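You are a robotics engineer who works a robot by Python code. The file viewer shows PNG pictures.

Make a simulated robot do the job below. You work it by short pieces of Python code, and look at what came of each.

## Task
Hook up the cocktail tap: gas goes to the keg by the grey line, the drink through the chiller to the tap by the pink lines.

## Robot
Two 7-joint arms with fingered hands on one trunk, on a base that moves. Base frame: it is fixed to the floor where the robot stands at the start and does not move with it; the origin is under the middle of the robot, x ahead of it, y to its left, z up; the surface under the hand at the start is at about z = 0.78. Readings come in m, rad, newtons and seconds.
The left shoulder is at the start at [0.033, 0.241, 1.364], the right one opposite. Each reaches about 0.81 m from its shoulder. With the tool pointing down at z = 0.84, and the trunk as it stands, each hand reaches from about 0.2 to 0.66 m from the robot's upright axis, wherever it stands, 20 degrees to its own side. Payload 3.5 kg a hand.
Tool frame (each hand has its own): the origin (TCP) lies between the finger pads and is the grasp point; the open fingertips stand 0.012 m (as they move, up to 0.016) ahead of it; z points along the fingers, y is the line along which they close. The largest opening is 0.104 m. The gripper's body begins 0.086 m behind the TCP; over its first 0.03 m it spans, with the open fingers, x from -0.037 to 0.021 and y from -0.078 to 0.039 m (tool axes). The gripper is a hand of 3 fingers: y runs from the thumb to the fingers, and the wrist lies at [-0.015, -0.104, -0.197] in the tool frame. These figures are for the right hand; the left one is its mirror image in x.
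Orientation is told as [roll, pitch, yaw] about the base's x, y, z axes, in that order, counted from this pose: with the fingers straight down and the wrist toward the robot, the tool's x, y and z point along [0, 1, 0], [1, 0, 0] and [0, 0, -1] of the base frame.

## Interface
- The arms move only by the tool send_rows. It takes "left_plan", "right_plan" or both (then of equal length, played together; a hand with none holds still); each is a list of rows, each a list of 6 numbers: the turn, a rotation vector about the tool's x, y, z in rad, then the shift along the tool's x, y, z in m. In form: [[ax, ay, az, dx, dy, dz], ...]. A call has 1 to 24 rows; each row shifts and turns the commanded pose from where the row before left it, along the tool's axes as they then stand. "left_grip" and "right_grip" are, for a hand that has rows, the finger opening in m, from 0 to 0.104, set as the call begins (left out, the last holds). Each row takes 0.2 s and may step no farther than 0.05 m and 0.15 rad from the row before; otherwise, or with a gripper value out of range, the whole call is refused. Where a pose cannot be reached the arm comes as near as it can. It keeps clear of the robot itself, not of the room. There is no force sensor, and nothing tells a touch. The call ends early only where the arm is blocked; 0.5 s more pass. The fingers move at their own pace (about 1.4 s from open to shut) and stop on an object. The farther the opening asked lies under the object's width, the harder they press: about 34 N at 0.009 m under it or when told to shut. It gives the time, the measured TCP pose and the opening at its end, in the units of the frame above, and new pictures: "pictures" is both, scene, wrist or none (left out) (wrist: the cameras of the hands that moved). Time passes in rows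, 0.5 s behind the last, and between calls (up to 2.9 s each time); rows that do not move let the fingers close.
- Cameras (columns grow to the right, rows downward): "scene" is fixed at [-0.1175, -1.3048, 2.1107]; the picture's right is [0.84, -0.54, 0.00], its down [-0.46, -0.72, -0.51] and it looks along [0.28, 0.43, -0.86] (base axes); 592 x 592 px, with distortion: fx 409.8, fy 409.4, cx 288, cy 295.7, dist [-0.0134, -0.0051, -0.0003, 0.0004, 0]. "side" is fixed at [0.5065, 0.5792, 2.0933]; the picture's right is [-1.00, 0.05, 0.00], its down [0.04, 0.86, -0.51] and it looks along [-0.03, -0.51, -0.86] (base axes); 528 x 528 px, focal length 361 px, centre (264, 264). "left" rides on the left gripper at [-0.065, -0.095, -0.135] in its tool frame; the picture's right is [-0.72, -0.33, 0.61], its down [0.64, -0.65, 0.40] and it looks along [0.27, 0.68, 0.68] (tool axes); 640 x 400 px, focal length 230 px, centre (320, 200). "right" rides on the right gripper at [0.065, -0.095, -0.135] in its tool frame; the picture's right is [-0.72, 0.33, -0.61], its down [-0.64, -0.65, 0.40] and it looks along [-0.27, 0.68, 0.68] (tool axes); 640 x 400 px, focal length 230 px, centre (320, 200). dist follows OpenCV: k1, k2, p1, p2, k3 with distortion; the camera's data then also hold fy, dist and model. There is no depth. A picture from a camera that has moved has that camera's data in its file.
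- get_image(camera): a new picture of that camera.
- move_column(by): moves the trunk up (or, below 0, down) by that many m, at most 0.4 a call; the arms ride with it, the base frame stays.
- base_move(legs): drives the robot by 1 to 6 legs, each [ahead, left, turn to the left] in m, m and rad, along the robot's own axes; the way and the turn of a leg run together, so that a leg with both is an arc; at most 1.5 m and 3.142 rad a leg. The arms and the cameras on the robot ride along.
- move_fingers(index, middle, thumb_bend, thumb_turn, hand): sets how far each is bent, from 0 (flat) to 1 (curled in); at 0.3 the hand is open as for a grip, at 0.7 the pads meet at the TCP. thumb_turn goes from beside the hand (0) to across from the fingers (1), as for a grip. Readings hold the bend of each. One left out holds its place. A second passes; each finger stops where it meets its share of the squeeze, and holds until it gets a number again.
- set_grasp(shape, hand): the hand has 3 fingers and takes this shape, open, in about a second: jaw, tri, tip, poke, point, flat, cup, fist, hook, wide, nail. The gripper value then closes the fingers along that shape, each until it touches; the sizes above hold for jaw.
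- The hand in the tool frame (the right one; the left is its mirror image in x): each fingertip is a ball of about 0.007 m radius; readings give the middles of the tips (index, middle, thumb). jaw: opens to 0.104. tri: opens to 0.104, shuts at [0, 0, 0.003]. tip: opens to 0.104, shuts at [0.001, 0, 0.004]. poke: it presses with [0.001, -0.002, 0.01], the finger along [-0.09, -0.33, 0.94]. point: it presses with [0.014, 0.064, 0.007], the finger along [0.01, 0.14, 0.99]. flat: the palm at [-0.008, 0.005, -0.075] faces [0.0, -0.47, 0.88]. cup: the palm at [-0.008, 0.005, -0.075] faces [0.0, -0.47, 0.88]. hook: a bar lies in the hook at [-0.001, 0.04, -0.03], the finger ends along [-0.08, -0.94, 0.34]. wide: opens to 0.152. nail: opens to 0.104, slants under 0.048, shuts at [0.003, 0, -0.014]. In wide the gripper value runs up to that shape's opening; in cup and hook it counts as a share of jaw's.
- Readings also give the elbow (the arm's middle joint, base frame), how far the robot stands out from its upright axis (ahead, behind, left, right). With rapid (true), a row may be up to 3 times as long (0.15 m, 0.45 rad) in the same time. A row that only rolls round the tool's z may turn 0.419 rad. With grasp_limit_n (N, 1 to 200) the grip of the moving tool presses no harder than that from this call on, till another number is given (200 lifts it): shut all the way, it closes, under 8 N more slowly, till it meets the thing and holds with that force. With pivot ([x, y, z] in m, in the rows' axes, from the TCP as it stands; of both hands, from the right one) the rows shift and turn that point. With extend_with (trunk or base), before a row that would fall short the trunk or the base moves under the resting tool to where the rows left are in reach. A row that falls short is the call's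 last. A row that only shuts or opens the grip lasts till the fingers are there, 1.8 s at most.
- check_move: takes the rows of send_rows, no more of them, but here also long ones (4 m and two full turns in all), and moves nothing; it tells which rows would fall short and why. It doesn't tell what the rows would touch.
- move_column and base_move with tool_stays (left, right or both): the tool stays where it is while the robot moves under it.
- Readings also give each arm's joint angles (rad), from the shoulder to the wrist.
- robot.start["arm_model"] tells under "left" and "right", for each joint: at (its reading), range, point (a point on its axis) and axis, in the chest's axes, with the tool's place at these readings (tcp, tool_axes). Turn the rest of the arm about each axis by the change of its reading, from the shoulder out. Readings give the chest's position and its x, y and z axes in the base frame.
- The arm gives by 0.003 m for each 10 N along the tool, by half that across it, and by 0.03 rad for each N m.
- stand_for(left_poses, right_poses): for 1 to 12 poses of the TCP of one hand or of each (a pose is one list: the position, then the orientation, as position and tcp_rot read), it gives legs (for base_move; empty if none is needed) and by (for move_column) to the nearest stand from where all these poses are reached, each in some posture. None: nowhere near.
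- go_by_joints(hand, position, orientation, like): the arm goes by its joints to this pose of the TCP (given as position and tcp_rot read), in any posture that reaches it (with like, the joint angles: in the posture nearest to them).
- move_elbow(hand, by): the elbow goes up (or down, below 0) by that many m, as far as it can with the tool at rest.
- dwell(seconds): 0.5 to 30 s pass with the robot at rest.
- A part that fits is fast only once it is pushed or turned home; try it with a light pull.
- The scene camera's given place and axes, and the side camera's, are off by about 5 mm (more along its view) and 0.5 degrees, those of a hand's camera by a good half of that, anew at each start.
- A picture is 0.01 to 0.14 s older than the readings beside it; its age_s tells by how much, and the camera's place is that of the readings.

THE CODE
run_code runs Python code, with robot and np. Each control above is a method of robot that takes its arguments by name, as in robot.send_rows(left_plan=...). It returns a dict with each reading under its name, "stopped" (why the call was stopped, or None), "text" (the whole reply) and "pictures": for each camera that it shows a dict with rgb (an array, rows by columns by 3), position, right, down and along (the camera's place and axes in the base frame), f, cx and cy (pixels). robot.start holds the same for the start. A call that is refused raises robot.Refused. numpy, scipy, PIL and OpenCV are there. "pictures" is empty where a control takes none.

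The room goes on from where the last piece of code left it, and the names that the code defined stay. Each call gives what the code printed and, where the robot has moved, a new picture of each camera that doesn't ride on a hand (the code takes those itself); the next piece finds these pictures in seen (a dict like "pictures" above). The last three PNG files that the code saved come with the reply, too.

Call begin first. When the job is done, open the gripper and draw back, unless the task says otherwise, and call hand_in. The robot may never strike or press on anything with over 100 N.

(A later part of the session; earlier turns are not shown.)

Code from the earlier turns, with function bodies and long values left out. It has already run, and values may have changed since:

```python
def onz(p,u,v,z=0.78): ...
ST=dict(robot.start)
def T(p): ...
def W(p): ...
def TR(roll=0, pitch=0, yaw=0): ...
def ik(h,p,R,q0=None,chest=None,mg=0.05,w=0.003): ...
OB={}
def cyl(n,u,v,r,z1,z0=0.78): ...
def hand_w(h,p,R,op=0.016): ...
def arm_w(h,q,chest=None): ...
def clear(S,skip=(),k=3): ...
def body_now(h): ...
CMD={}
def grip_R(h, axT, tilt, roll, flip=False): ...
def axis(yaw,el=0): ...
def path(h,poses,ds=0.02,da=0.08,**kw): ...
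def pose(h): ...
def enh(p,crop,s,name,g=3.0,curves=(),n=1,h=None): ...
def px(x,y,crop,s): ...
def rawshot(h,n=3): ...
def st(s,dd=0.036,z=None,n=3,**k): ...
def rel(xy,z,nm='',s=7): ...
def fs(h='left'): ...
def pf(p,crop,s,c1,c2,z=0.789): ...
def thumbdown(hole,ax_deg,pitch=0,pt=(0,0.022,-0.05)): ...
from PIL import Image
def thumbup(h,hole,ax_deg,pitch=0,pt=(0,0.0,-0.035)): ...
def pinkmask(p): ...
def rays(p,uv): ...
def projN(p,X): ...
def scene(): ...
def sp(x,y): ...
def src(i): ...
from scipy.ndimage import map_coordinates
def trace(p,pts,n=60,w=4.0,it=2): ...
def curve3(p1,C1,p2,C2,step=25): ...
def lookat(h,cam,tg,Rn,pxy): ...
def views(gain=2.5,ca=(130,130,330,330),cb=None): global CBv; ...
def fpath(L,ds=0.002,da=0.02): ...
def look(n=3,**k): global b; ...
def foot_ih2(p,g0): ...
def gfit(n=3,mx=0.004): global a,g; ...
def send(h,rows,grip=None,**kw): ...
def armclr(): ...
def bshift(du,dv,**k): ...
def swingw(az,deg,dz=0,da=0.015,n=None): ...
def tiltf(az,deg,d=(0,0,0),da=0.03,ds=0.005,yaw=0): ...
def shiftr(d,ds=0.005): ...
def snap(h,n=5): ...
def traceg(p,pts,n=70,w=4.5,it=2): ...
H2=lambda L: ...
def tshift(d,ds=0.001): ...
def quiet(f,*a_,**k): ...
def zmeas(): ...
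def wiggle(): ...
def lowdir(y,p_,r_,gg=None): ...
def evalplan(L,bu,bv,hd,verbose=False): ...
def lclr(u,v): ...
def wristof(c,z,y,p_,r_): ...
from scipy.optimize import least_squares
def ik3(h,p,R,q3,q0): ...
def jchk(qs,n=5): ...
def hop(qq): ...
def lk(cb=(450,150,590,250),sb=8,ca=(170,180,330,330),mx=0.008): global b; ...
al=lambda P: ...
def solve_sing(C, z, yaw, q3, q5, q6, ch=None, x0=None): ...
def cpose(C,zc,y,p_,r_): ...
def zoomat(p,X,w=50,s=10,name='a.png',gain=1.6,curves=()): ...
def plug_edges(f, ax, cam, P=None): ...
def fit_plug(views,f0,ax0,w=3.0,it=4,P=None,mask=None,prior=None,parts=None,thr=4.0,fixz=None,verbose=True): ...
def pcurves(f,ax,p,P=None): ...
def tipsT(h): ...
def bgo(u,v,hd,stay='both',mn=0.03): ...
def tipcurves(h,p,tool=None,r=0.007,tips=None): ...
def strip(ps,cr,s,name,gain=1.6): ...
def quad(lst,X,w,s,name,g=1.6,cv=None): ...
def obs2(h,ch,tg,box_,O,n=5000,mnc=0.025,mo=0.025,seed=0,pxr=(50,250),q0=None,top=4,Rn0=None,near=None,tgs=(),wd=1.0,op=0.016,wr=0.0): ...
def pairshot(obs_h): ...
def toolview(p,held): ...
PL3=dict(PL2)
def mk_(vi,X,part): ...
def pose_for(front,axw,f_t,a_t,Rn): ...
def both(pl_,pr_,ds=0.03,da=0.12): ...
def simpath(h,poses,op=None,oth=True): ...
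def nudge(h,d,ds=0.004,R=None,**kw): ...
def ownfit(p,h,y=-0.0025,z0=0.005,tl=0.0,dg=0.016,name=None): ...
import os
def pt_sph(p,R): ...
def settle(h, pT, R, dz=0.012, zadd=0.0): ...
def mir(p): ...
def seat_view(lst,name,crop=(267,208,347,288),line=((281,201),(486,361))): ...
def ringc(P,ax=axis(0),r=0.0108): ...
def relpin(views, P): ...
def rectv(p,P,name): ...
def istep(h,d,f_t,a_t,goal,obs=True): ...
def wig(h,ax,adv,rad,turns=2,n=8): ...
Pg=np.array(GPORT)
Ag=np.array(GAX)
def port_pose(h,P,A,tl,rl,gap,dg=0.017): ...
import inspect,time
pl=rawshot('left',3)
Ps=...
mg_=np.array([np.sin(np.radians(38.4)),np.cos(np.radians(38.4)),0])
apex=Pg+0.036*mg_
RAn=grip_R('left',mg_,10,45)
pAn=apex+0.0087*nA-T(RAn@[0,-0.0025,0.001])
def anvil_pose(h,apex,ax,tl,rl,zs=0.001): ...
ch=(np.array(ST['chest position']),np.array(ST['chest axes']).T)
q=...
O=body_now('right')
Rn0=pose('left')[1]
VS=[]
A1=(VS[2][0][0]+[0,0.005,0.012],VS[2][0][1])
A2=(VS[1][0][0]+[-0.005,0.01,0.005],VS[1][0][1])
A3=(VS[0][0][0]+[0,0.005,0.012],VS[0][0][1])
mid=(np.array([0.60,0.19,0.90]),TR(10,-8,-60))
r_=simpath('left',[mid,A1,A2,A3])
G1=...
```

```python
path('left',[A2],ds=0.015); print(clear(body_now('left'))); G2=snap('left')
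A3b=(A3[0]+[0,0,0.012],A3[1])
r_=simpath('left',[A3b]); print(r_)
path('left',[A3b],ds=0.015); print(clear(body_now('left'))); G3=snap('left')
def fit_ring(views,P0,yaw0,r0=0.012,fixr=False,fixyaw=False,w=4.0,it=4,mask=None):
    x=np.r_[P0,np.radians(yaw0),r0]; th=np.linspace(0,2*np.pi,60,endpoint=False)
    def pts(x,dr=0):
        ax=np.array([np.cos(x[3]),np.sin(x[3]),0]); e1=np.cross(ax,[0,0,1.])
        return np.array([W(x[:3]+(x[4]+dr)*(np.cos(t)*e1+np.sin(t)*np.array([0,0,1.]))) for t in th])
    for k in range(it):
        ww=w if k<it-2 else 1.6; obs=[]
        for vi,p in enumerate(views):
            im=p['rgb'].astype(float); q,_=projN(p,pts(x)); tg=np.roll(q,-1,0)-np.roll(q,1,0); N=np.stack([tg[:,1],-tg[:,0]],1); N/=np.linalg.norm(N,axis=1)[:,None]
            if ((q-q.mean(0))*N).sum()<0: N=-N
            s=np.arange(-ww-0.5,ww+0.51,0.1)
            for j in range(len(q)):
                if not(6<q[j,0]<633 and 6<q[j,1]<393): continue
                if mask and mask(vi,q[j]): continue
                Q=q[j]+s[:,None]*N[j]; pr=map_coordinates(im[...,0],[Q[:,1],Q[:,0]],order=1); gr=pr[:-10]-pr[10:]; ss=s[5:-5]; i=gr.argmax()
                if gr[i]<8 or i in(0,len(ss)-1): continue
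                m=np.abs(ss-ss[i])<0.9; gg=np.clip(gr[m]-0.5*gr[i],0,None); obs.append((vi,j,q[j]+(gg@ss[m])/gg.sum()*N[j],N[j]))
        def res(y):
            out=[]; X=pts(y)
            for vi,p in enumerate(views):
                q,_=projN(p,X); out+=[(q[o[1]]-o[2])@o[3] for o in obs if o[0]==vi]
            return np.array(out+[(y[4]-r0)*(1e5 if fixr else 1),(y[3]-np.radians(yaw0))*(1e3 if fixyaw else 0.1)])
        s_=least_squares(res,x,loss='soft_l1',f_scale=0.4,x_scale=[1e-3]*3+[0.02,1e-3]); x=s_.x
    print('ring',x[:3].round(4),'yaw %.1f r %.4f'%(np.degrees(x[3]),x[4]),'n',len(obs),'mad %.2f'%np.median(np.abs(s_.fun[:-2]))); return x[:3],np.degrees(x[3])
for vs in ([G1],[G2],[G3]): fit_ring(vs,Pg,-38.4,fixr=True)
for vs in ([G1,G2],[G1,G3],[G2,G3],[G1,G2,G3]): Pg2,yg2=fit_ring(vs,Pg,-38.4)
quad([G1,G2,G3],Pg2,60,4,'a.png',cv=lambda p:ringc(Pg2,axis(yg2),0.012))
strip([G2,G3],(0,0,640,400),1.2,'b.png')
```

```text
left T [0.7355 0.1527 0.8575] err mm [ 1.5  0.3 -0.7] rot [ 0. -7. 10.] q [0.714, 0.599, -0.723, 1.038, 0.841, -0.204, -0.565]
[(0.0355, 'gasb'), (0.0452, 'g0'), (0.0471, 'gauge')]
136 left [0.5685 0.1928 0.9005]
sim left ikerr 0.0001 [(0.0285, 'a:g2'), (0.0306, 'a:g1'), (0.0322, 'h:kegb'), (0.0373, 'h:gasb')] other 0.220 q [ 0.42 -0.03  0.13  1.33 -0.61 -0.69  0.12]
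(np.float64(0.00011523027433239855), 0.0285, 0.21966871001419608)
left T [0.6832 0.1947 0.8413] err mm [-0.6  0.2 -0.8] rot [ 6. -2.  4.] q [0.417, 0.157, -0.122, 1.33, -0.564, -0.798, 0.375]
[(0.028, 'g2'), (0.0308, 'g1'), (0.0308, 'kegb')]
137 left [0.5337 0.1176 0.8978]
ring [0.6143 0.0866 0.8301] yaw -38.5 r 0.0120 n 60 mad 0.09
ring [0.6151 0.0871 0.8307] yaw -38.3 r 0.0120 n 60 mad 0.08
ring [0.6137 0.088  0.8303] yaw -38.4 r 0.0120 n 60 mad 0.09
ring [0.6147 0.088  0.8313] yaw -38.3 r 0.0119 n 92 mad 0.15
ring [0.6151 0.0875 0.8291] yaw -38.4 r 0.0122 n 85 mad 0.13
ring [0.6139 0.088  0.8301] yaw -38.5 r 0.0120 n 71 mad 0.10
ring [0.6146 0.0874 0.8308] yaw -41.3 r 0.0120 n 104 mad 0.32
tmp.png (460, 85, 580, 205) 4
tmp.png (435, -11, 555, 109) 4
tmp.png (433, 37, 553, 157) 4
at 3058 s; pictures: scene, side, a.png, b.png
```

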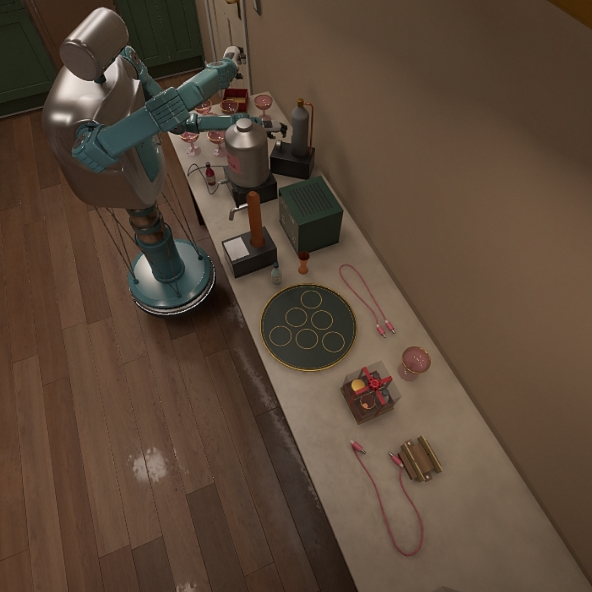

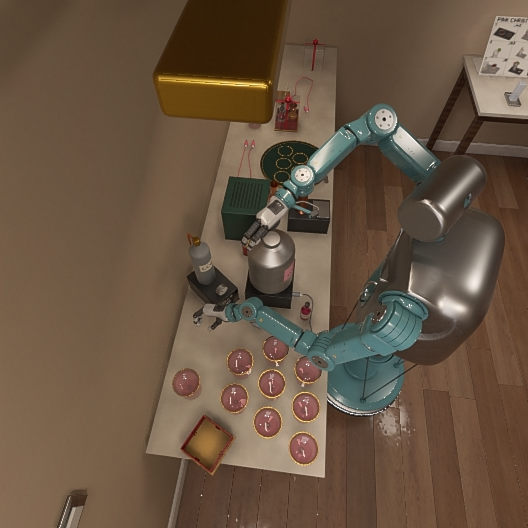

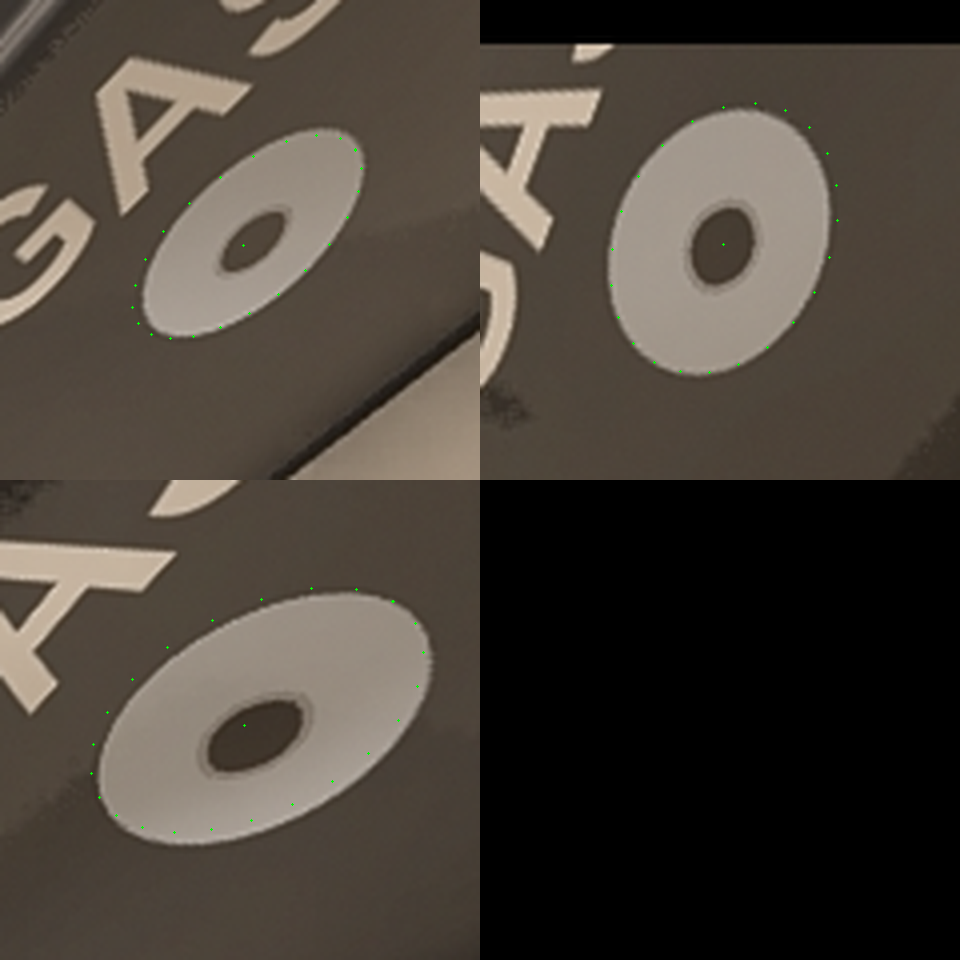

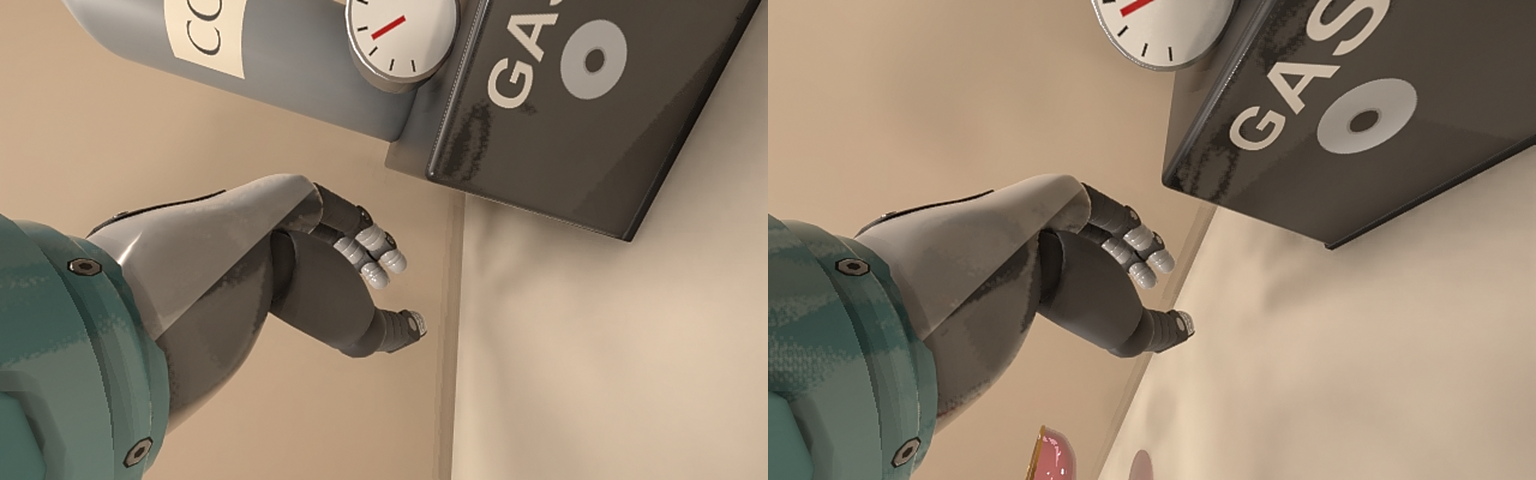

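```python
Pg=np.array([0.6144,0.0872,0.8301])
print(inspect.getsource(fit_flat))
mid=(np.array([0.62,0.19,0.91]),TR(10,-8,-50))
Ps=[mid,(np.array([0.56,0.16,0.86]),TR(5,-5,-75))]
r_=simpath('left',Ps); print(r_)
path('left',Ps,ds=0.02)
F1=snap('left'); zoomat(F1,(0.495,0.15,0.789),60,7,'a.png')
pAn,RAn,nA=anvil_pose('left',(0.386,0.061,0.875),axis(0),10,35)
q,e=ik('left',W(pAn),RAn,[0.15,0.9,-0.6,1.9,1.5,-0.5,-1.0],ch,mg=0.1)
O=np.vstack([hand_w('left',W(pAn),RAn,0.011),arm_w('left',q)])
resA=obs2('right',ch,pAn+[0.022,0,-0.002],[(0.22,0.40),(-0.08,0.12),(0.93,1.2)],O,n=6000,top=6,op=0.028,mnc=0.02,mo=0.04,Rn0=pose('right')[1],wr=0.03)
```

```text
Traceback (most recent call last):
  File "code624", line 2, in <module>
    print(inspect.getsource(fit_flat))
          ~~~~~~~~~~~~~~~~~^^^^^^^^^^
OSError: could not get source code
at 3058 s; pictures: none, as the robot has not moved
```

```python
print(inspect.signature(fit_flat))
mid=(np.array([0.62,0.19,0.91]),TR(10,-8,-50))
Ps=[mid,(np.array([0.56,0.16,0.86]),TR(5,-5,-75))]
r_=simpath('left',Ps); print(r_)
path('left',Ps,ds=0.02)
F1=snap('left'); zoomat(F1,(0.495,0.15,0.789),60,7,'a.png')
pAn,RAn,nA=anvil_pose('left',(0.386,0.061,0.875),axis(0),10,35)
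q,e=ik('left',W(pAn),RAn,[0.15,0.9,-0.6,1.9,1.5,-0.5,-1.0],ch,mg=0.1)
O=np.vstack([hand_w('left',W(pAn),RAn,0.011),arm_w('left',q)])
resA=obs2('right',ch,pAn+[0.022,0,-0.002],[(0.22,0.40),(-0.08,0.12),(0.93,1.2)],O,n=6000,top=6,op=0.028,mnc=0.02,mo=0.04,Rn0=pose('right')[1],wr=0.03)
```

```text
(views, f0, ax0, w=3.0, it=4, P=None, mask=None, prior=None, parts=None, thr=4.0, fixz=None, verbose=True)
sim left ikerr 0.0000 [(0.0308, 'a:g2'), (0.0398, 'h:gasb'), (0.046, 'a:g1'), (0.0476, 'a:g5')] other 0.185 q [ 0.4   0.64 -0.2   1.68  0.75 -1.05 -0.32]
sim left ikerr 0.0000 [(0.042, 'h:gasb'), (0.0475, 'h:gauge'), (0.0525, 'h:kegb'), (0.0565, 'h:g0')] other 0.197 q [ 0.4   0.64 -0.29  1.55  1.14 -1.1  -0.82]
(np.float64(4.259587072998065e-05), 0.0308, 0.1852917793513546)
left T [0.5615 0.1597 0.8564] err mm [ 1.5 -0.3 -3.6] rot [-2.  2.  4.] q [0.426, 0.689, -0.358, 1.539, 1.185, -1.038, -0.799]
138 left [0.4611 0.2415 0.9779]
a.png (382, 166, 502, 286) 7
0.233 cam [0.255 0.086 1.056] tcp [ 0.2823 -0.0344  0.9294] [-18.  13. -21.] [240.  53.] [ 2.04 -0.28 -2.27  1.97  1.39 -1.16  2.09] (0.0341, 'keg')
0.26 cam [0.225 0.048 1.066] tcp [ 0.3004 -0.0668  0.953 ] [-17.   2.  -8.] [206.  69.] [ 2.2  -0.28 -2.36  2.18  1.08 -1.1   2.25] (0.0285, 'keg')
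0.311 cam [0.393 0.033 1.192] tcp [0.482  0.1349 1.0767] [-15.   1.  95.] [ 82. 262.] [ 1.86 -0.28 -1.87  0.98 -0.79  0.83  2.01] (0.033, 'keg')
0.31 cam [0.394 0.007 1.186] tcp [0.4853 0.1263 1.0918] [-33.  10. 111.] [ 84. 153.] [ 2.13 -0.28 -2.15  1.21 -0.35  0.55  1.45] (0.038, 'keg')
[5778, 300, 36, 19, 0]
at 3062 s; pictures: scene, side, a.png
```

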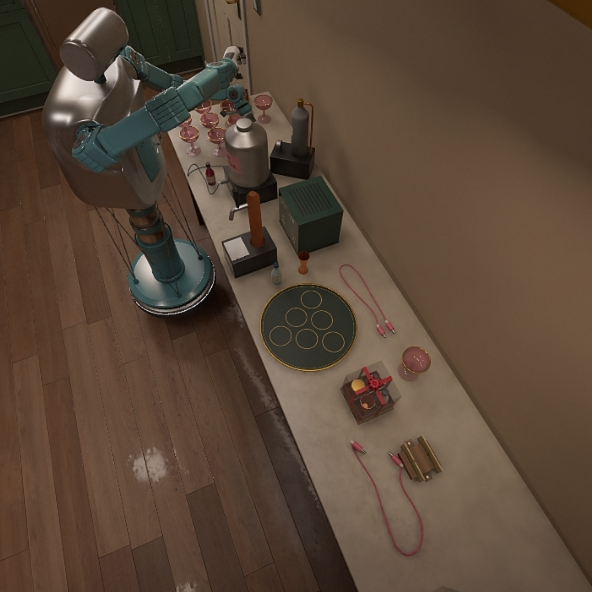

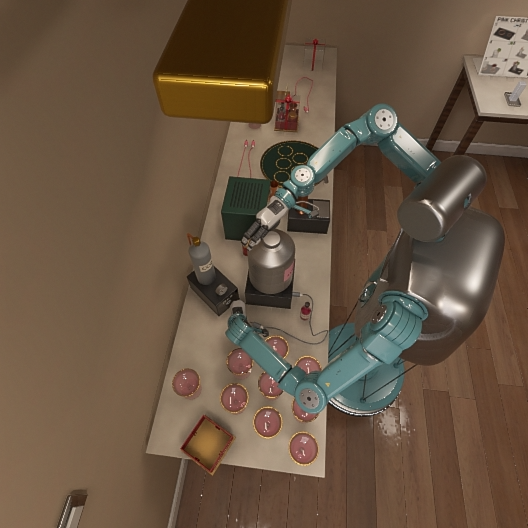

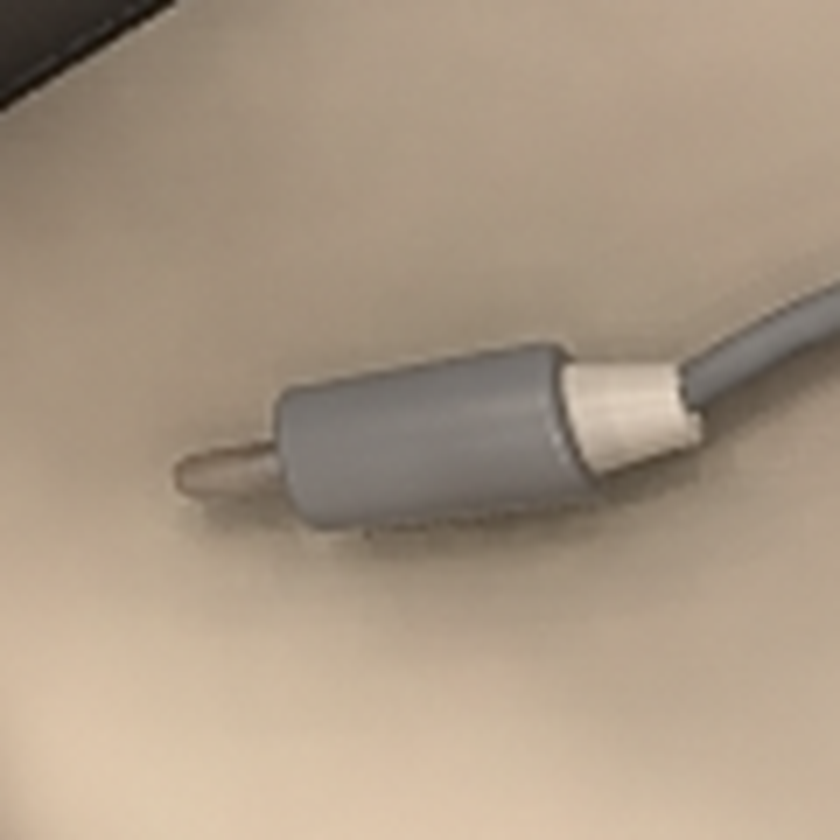

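```python
def plug_from_px(p,pf,pb,z=0.7885):
    a=T(onz(p,pf,z)); b=T(onz(p,pb,z)); ax=(a-b)/np.linalg.norm(a-b); return a,ax
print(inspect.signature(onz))
cr=(382,166,502,286)
fa,aa=plug_from_px(F1,px(290,462,cr,7),px(575,420,cr,7)); print(fa,aa)
fa,aa=fit_flat([F1],fa,aa,P=PL3,fixz=0.7885)
zoomat(F1,fa,60,7,'a.png',1.6,pcurves(fa,aa,F1,PL3))
```

```text
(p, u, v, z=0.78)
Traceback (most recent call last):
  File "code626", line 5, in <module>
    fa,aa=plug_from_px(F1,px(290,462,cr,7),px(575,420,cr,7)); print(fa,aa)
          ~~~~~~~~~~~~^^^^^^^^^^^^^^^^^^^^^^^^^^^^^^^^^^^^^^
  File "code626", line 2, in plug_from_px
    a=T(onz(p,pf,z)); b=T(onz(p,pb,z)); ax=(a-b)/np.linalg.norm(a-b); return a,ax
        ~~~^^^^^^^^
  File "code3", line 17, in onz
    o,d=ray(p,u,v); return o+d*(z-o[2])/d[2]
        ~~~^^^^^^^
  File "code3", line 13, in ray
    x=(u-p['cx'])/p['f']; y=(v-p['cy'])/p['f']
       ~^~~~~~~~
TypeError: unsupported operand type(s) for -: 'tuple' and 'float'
at 3062 s; pictures: none, as the robot has not moved
```

```python
def plug_from_px(p,pf_,pb_,z=0.7885):
    a=T(onz(p,*pf_,z)); b=T(onz(p,*pb_,z)); ax=(a-b)/np.linalg.norm(a-b); return a,ax
fa,aa=plug_from_px(F1,px(300,460,cr,7),px(565,420,cr,7)); print(fa,aa)
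fa,aa=fit_flat([F1],fa,aa,P=PL3,fixz=0.7885)
zoomat(F1,fa,60,7,'a.png',1.6,pcurves(fa,aa,F1,PL3))
```

```text
[0.51   0.1471 0.7885] [ 0.9578 -0.2875  0.    ]
plug front [0.511  0.1466 0.7885] yaw -17.1 el 0.0 n 53 mad 0.25
a.png (363, 171, 483, 291) 7
at 3062 s; pictures: a.png
```

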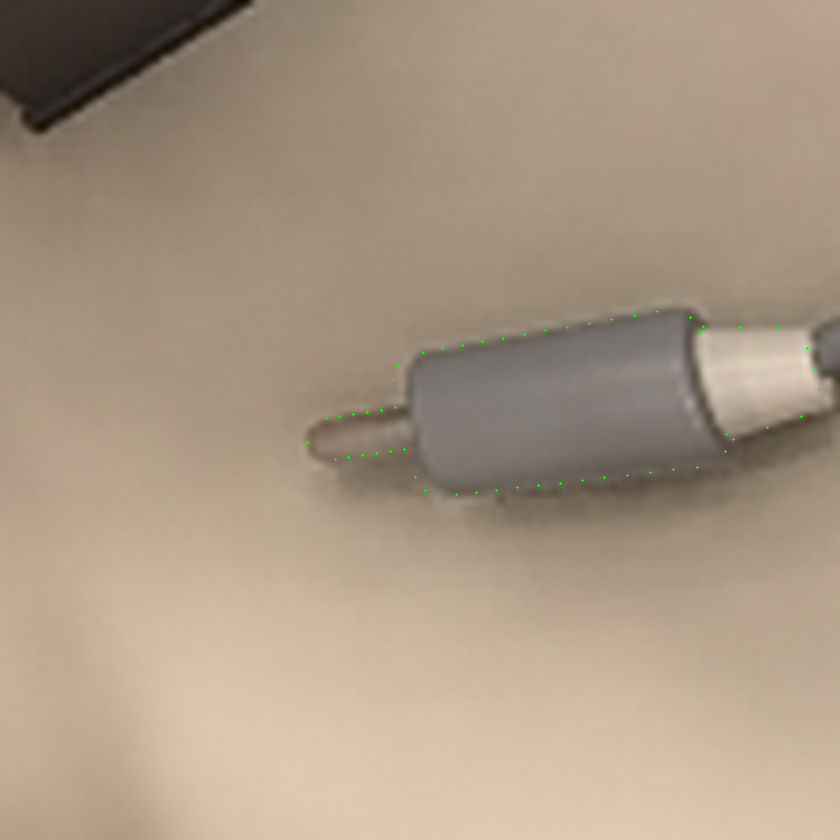

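```python
pL2=np.array([0.35,0.12,1.07]); RL2s=[grip_R('left',axis(-15),10,r_) for r_ in (25,55,80)]
Os=[]; q=np.array(ST['left_joint angles'])
for R_ in RL2s:
    q,e=ik('left',W(pL2),R_,q,ch,mg=0.1); print(q.round(2),round(e,4),clear(np.vstack([arm_w('left',q),hand_w('left',W(pL2),R_,0.011)])))
    Os+=[hand_w('left',W(pL2),R_,0.011),arm_w('left',q)]
O=np.vstack(Os); tgp=pL2+0.025*axis(-15)
resC=obs2('right',ch,tgp,[(0.25,0.42),(-0.04,0.08),(1.05,1.22)],O,n=6000,top=6,op=0.028,mnc=0.025,mo=0.03,Rn0=pose('right')[1],wr=0.04,pxr=(60,200))
```

```text
[ 0.11  0.84  0.08  2.41  1.68 -1.21 -0.73] 0.0019 [(0.0737, 'keg'), (0.1046, 'g5'), (0.106, 'kegn')]
[-0.14  0.46  0.29  2.21  2.02 -1.26 -1.2 ] 0.0001 [(0.0725, 'g5'), (0.0797, 'keg'), (0.0871, 'g2')]
[-0.15  0.2   0.3   1.97  2.28 -1.41 -1.44] 0.0 [(0.0319, 'g2'), (0.0486, 'g5'), (0.0527, 'g3')]
0.092 cam [0.383 0.047 1.134] tcp [0.484  0.1797 1.0729] [-24. -19.  96.] [133. 134.] [ 1.91 -0.26 -2.13  1.15  0.22  0.41  1.21] (0.0279, 'kegn')
0.104 cam [0.365 0.047 1.149] tcp [0.48   0.1662 1.0869] [-24. -19.  89.] [131. 178.] [ 2.   -0.2  -2.13  1.31  0.25  0.25  1.27] (0.0405, 'kegn')
0.106 cam [0.374 0.059 1.161] tcp [0.4857 0.1519 1.0586] [ -8. -12.  75.] [124. 198.] [ 1.97 -0.28 -2.16  1.14 -0.25  0.4   2.04] (0.0323, 'kegn')
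0.111 cam [0.343 0.046 1.152] tcp [0.4746 0.1386 1.0774] [-24. -12.  80.] [184. 177.] [ 2.15 -0.22 -2.23  1.47  0.34  0.06  1.37] (0.0314, 'keg')
0.112 cam [0.376 0.042 1.156] tcp [0.4909 0.1521 1.0782] [-28.  -6.  93.] [161. 111.] [ 2.07 -0.28 -2.18  1.25 -0.11  0.3   1.57] (0.0441, 'keg')
0.108 cam [0.388 0.057 1.161] tcp [0.5024 0.1607 1.0732] [-29.   1.  95.] [131.  73.] [ 1.86 -0.28 -1.87  1.11 -1.07  0.57  2.15] (0.0479, 'kegn')
[5413, 243, 122, 9, 0]
at 3062 s; pictures: none, as the robot has not moved
```

```python
Rk=grip_R('left',aa,0,0); pk=fa-0.018*aa-T(Rk@[0,-0.0015,0]); pk[2]=0.7928
r_=simpath('left',[(pk+[0,0,0.024],Rk),(pk,Rk)]); print(r_)
settle('left',pk,Rk,dz=0.014)
k1=rawshot('left',3); print(ST['left_fingertips'])
zoomat(k1,fa-0.015*aa,50,8,'a.png',1.6,pcurves(fa,aa,k1,PL3))
```

```text
sim left ikerr 0.0000 [(0.0254, 'h:table'), (0.0318, 'h:g1'), (0.0363, 'h:kegb'), (0.0488, 'a:g0')] other 0.225 q [ 0.53  0.64 -0.51  1.39  1.36 -1.33 -1.29]
sim left ikerr 0.0000 [(0.0014, 'h:table'), (0.0078, 'h:g1'), (0.0244, 'h:apron'), (0.0325, 'a:g0')] other 0.238 q [ 0.52  0.61 -0.53  1.31  1.36 -1.29 -1.36]
(np.float64(2.1224751331878334e-05), 0.0014, 0.22498957350674254)
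left T [0.4943 0.1499 0.8057] err mm [ 1.  -0.6 -1.1] rot [2. 2. 5.] q [0.534, 0.627, -0.534, 1.344, 1.367, -1.306, -1.314]
 e [ 1.9 -0.7 -0.9] [1. 2. 6.]
left T [0.4913 0.1506 0.7939] err mm [-0.1 -0.6  0.2] rot [-0. -1.  5.] q [0.522, 0.616, -0.539, 1.316, 1.361, -1.285, -1.351]
 at [-1.4 -0.2  0.3] z 0.793149344745202
[[-0.009, 0.021, 0.0036], [0.0084, 0.0208, 0.0045], [0.0, -0.022, 0.0031]]
a.png (279, 201, 379, 301) 8
at 3066 s; pictures: scene, side, a.png
```

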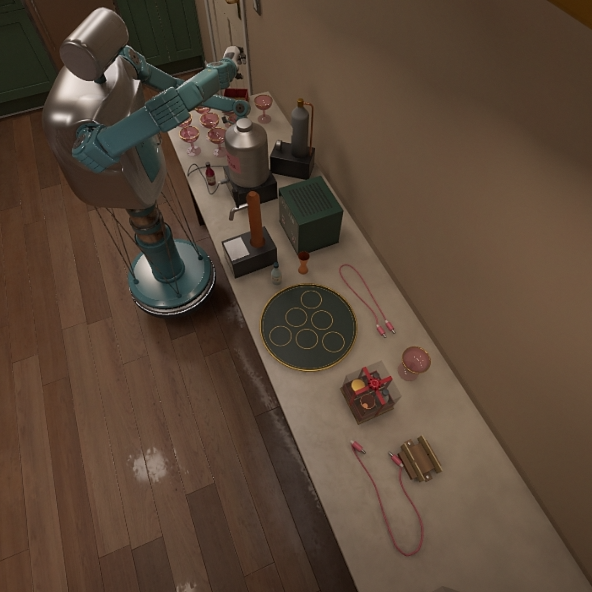

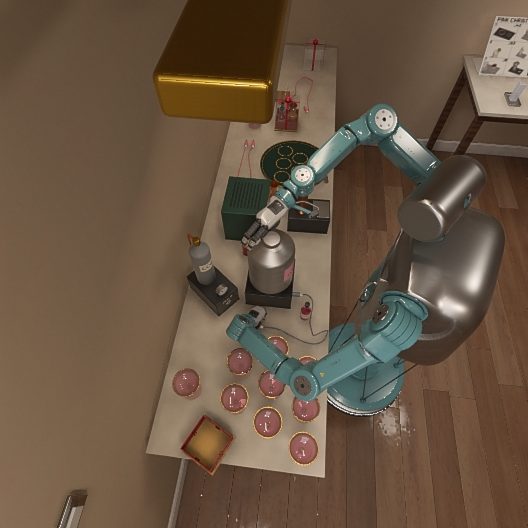

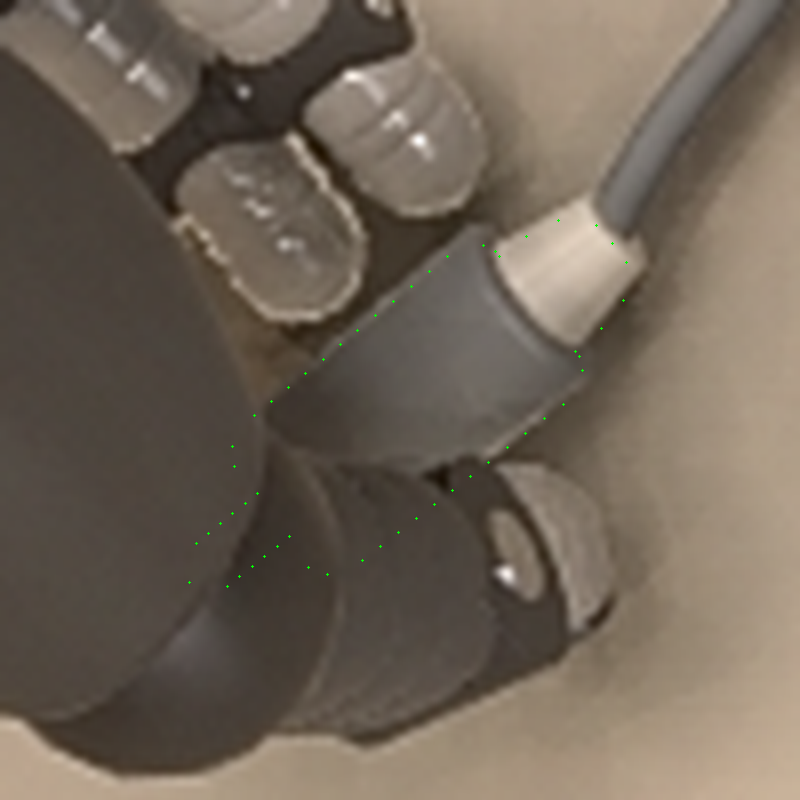

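```python
nudge('left',[0,0,-0.001],ds=0.001)
r=send('left',[[0]*6]*12,0.0,grasp_limit_n=3); print(r['left_opening'],r['left_fingertips'],T(r['left_position']))
path('left',[(T(CMD['left'][0])+[0,0,0.01],CMD['left'][1])],ds=0.004)
path('left',[(np.array([0.47,0.14,0.90]),grip_R('left',axis(0),5,15))],ds=0.02)
k2=rawshot('left',3); print(ST['left_opening'],ST['left_fingertips'])
strip([pl,k2],(280,170,400,290),6,'b.png')
```

```text
left T [0.4923 0.1503 0.7931] err mm [ 0.9 -0.9  0.4] rot [ 2. -1.  7.] q [0.522, 0.613, -0.539, 1.314, 1.36, -1.281, -1.351]
0.0098 [[-0.0092, 0.0126, 0.0041], [0.0081, 0.0128, 0.0041], [0.0005, -0.0169, 0.0045]] [0.4922 0.1503 0.7935]
left T [0.4919 0.1497 0.7996] err mm [ 0.5 -1.5 -3.1] rot [-0. -1.  5.] q [0.525, 0.623, -0.536, 1.34, 1.361, -1.293, -1.328]
left T [0.471  0.1388 0.8966] err mm [ 1.  -1.2 -3.4] rot [-2.  0.  4.] q [0.201, 0.782, -0.251, 1.845, 1.449, -1.038, -0.976]
0.0113 [[-0.0082, 0.0122, 0.0049], [0.0089, 0.0122, 0.0034], [0.0005, -0.0159, 0.0031]]
at 3072 s; pictures: scene, side, b.png
```

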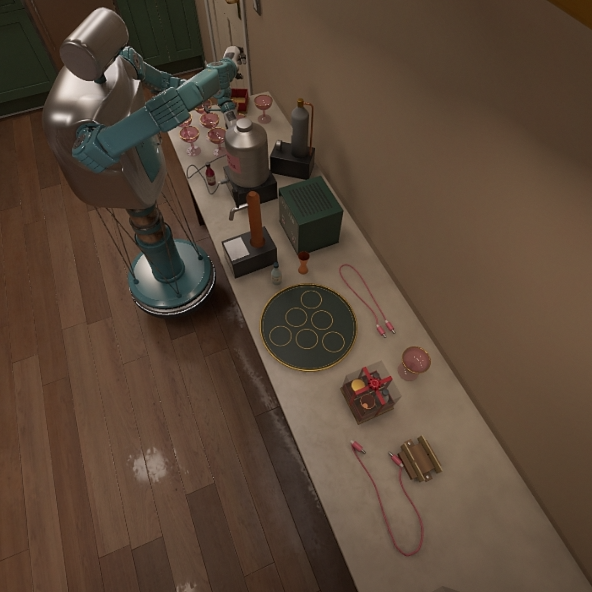

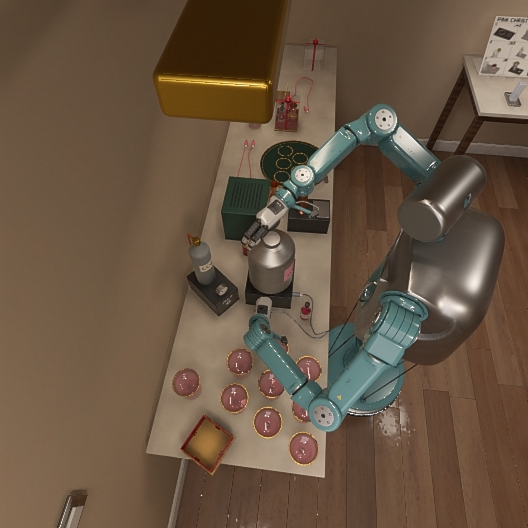

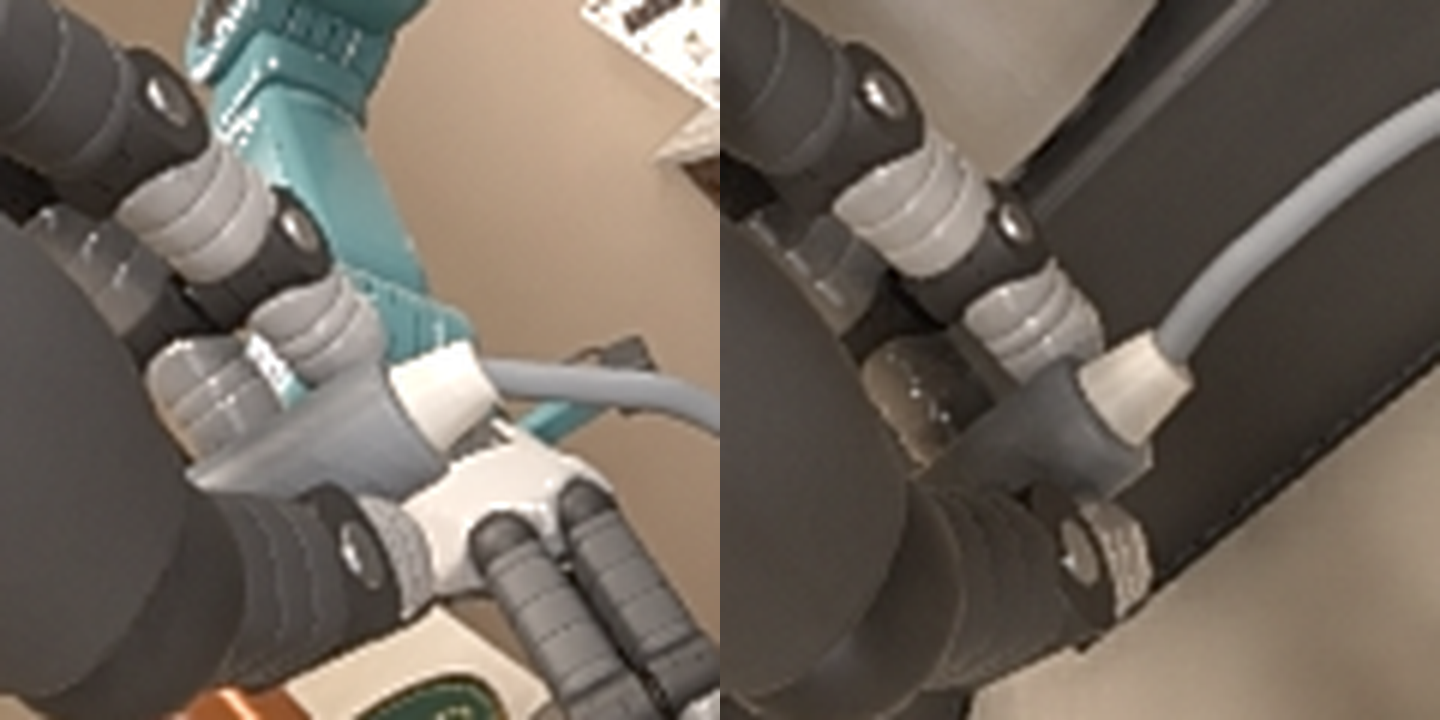

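```python
def own3(p,h,x0=0.018,z0=0.004,tl=0.0,y0=-0.002,yw=0.0,P=None,name=None,w=3.0,freey=False,verbose=True):
    # plug in the tool frame from the hand's own camera; front at sg*x0
    P=P or PL3; sg=1 if h=='left' else -1; tv=toolview(p,p['tc']); im=255*(p['rgb'].astype(float)/255)**0.7
    def mk(x):
        a=np.array([sg*np.cos(x[2]),np.sin(yw),np.sin(x[2])]); a/=np.linalg.norm(a); return np.array([0,x[3],x[1]])+a*x[0],a
    x=np.array([x0,z0,np.radians(tl),y0])
    for k in range(5):
        ww=w if k<3 else 1.5; f,a=mk(x); E=plug_edges(f,a,tv,P); X=np.array([W(e[0]) for e in E]); D=np.array([W(e[1]) for e in E])
        q,_=projN(tv,X); q2,_=projN(tv,X+D*0.0005); N=q2-q; N/=np.linalg.norm(N,axis=1)[:,None]; s=np.arange(-ww-0.5,ww+0.51,0.1); obs=[]
        for j,e in enumerate(E):
            up=e[1][1]>0
            if h=='left': ok=(e[2] in('boot','end','rear')) or (e[2]=='bar' and ((up and e[0][0]<0.014) or e[0][0]<-0.006))
            else: ok=(e[2] in('pin','tip','front')) or (e[2]=='bar' and ((up and e[0][0]<0.010) or e[0][0]<-0.007))
            if not ok: continue
            Q=q[j]+s[:,None]*N[j]; pr_=np.stack([map_coordinates(im[...,c_],[Q[:,1],Q[:,0]],order=1) for c_ in range(3)],1)
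            gr=np.linalg.norm(pr_[10:]-pr_[:-10],axis=1); ss=s[5:-5]; i=(gr*np.exp(-0.5*(ss/(ww*0.9))**2)).argmax()
            if gr[i]<3 or i in(0,len(ss)-1): continue
            m=np.abs(ss-ss[i])<0.7; gg=np.clip(gr[m]-0.6*gr[i],0,None); obs.append((j,q[j]+(gg@ss[m])/gg.sum()*N[j],N[j],min(1,gr[i]/12)))
        def res(y):
            E=plug_edges(*mk(y),tv,P); q,_=projN(tv,np.array([W(E[o[0]][0]) for o in obs]))
            return np.array([((q[i]-o[1])@o[2])*o[3] for i,o in enumerate(obs)]+[(y[3]-y0)*(1 if freey else 1e4)])
        s_=least_squares(res,x,loss='cauchy',f_scale=0.35,x_scale=[1e-3,1e-3,0.03,1e-3]); x=s_.x
    f,a=mk(x)
    if verbose: print(h,'dg %.4f z %.4f tilt %.1f y %.4f'%(x[0],x[1],np.degrees(x[2]),x[3]),'n',len(obs),'mad %.2f'%np.median(np.abs(s_.fun[:-1])))
    if name: enh(tv,(280,180,380,280) if h=='left' else (260,180,360,280),8,name,g=2.0,curves=pcurves(f,a,tv,PL3 if P is None else P))
    return f,a
own3(pl,'left',0.0165,0.004,-5,name='a.png'); fA,aA=own3(k2,'left',0.018,0.004,0,name='b.png')
```

```text
left dg 0.0166 z 0.0055 tilt -6.1 y -0.0020 n 26 mad 0.39
left dg 0.0176 z 0.0027 tilt 1.3 y -0.0020 n 25 mad 0.41
at 3072 s; pictures: a.png, b.png
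```

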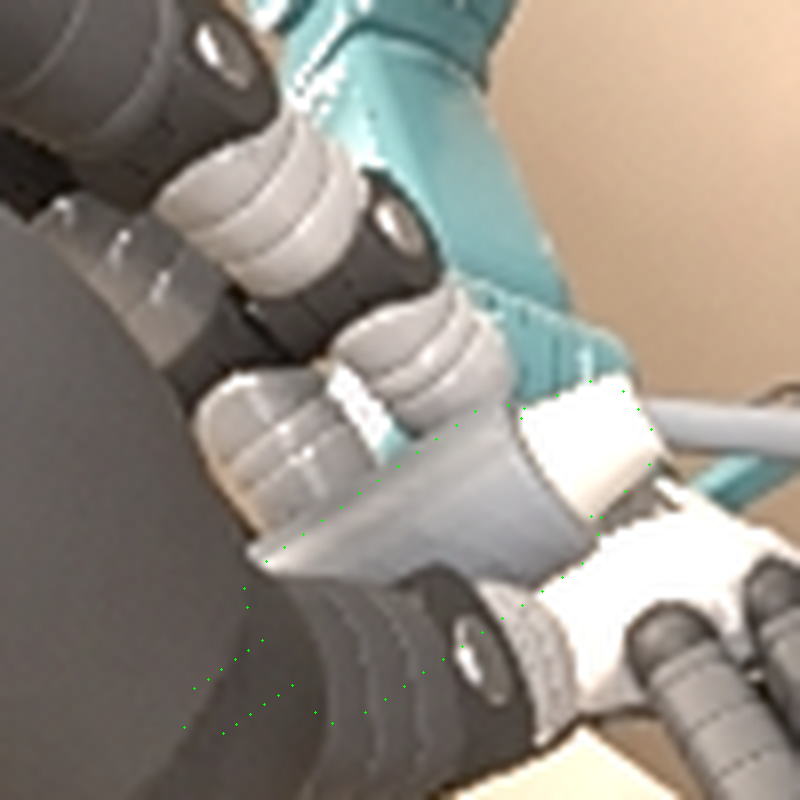

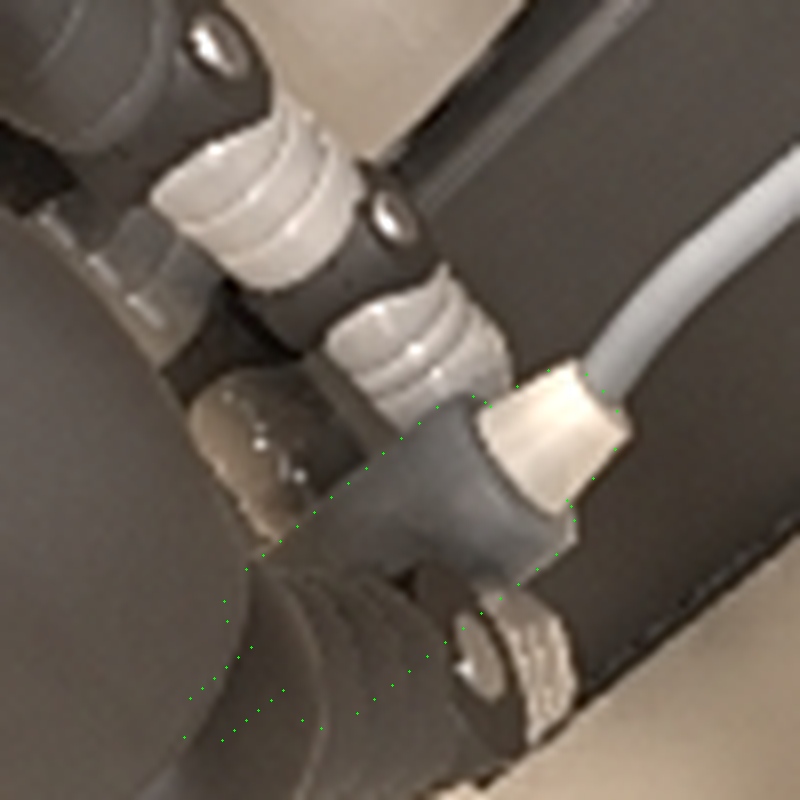

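```python
cv=[[W([u_,v_,z_]) for u_ in np.linspace(0.374,0.554,60)] for v_,z_ in((0.061,0.875),(0.061,0.78))]+[[W([0.374,0.061,z_]) for z_ in np.linspace(0.78,0.875,30)]]
enh(k2,(320,40,640,300),3.5,'a.png',g=2.2,curves=cv)
```

```text
at 3072 s; pictures: a.png
```

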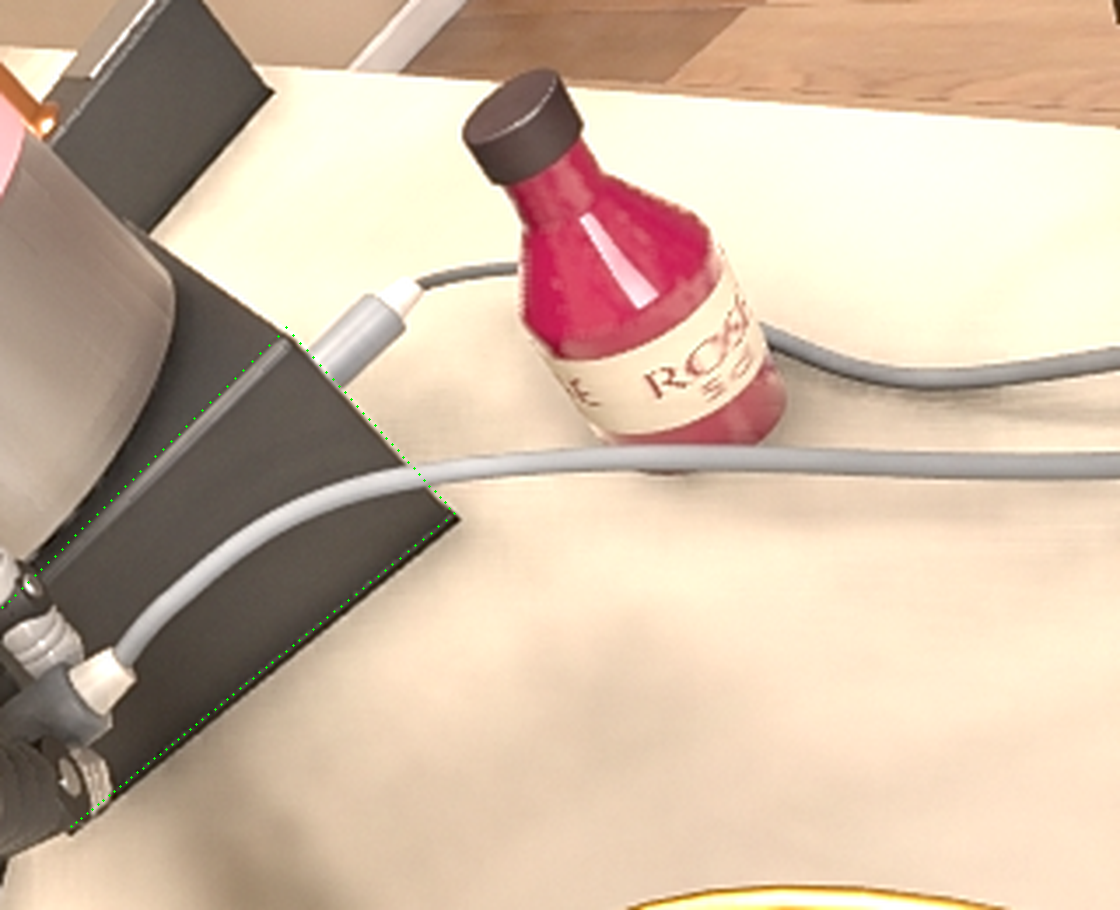

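```python
mg_=np.array([-Ag[1],Ag[0],0]); ez=np.array([0,0,1.])
def gcv(zt=0.870,hw=0.055,gd=0.022,gz=0.893,gr=0.022):
    P0=Pg.copy(); P0[2]=0
    return [[W(P0+s*mg_+zt*ez) for s in np.linspace(-hw,hw,50)],[W(P0+hw*mg_+z_*ez) for z_ in np.linspace(0.78,zt,40)],[W(P0+hw*mg_+zt*ez+s*Ag) for s in np.linspace(0,0.18,50)],
            [W(P0+gd*Ag+gz*ez+gr*(np.cos(t)*mg_+np.sin(t)*ez)) for t in np.linspace(0,6.28,50)]]
ims=[]
for p in (G1,G2,G3):
    enh(p,(290,0,560,270),2.4,'tmp.png',g=2.0,curves=gcv()); ims.append(np.array(Image.open('tmp.png')))
Image.fromarray(np.hstack(ims)).save('a.png'); os.remove('tmp.png')
```

```text
at 3072 s; pictures: a.png
```

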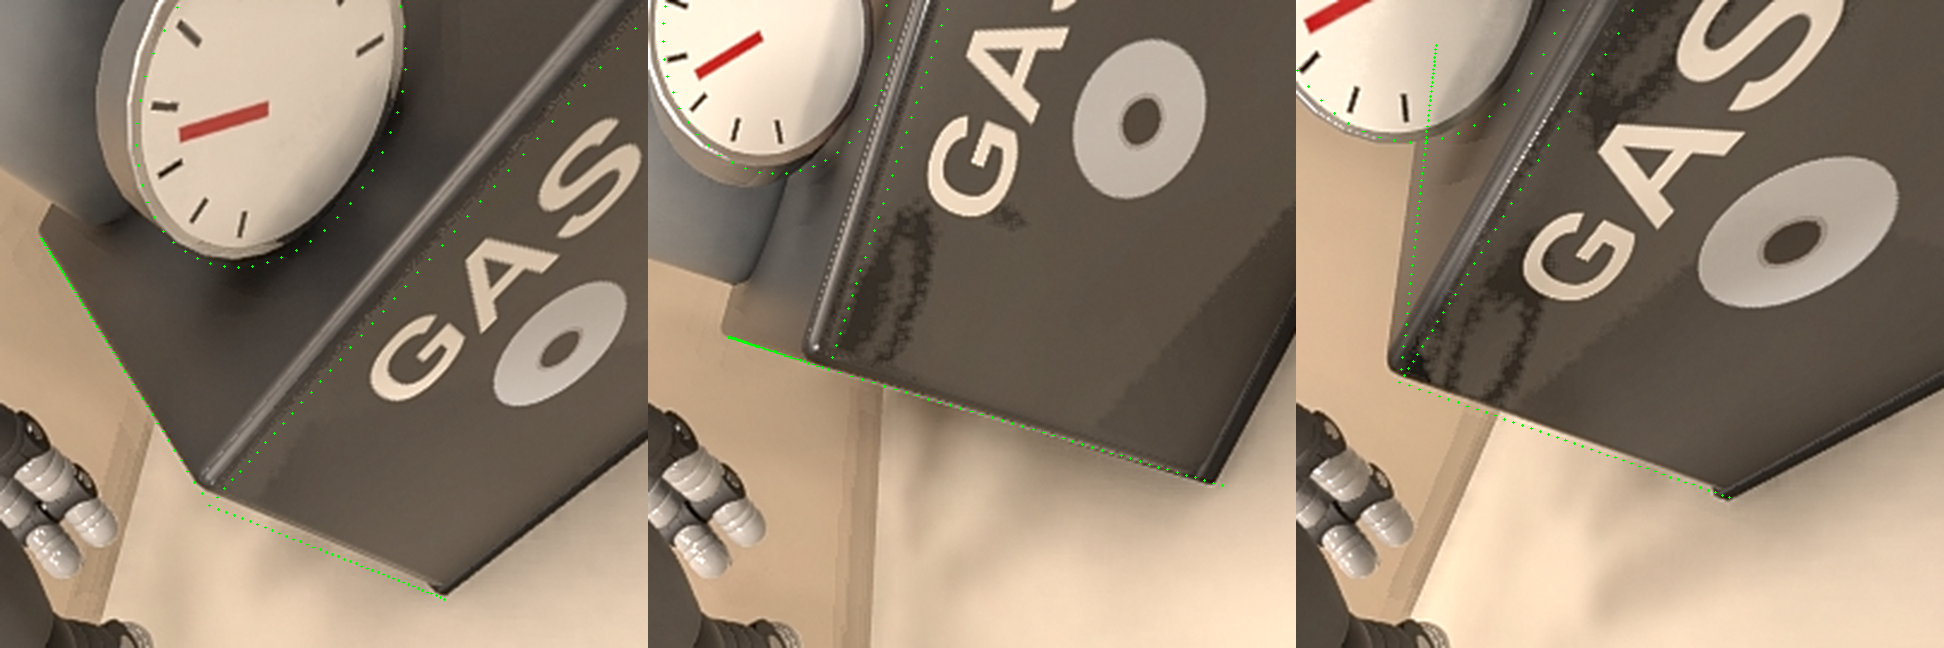

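```python
def set_gas(c,a):
    n=np.array([-np.cos(np.radians(a)),np.sin(np.radians(a))]); c=np.array(c)
    OB['gasb']=('b',np.array([*c,0.8275]),np.array([0.09,0.055,0.0475]),-np.radians(a))
    g_=c-0.028*n; cyl('gas',g_[0],g_[1],0.037,1.14); g_=c+0.062*n; OB['gauge']=('b',np.array([*g_,0.896]),np.array([0.007,0.021,0.021]),-np.radians(a)); g_=c-0.08*n; cyl('pipe',g_[0],g_[1],0.006,1.13)
    return np.array([*(c+0.09*n),0.83]),np.array([*(-n),0])
GC=(Pg+0.0905*Ag)[:2]; print(GC,set_gas(GC,38.4))
apex=Pg+0.0005*Ag+0.039*mg_; apex[2]=0.875
pAn,RAn,nA=anvil_pose('left',apex,mg_,11,40,zs=0.0028)
Ps=[(np.array([0.56,0.14,0.92]),TR(10,-30,-60)),(pAn+0.03*nA,RAn),(pAn+0.009*nA,RAn),(pAn,RAn)]
r_=simpath('left',Ps); print(r_,pAn)
```

```text
[0.6853 0.031 ] (array([0.6148, 0.0869, 0.83  ]), array([ 0.7837, -0.6211,  0.    ]))
sim left ikerr 0.0000 [(0.0466, 'h:g1'), (0.0466, 'h:keg'), (0.052, 'a:g5'), (0.0606, 'h:kegb')] other 0.223 q [ 0.07  0.57 -0.05  1.87  1.06 -0.67 -0.67]
sim left ikerr 0.0000 [(0.0159, 'a:g2'), (0.0249, 'h:gauge'), (0.0317, 'h:gasb'), (0.0338, 'a:g1')] other 0.232 q [ 0.12  0.15  0.09  1.74  0.6  -0.47 -0.59]
sim left ikerr 0.0000 [(0.0097, 'h:gauge'), (0.0118, 'a:g2'), (0.0124, 'h:gasb'), (0.0228, 'a:g1')] other 0.247 q [ 0.15  0.16  0.06  1.64  0.62 -0.4  -0.62]
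sim left ikerr 0.0000 [(0.0048, 'h:gauge'), (0.0057, 'h:gasb'), (0.0103, 'a:g2'), (0.0183, 'a:g1')] other 0.255 q [ 0.17  0.17  0.04  1.59  0.64 -0.37 -0.63]
(np.float64(3.475595290310258e-05), 0.0048, 0.2229716572277368) [0.6344 0.1204 0.8854]
at 3072 s; pictures: none, as the robot has not moved
```

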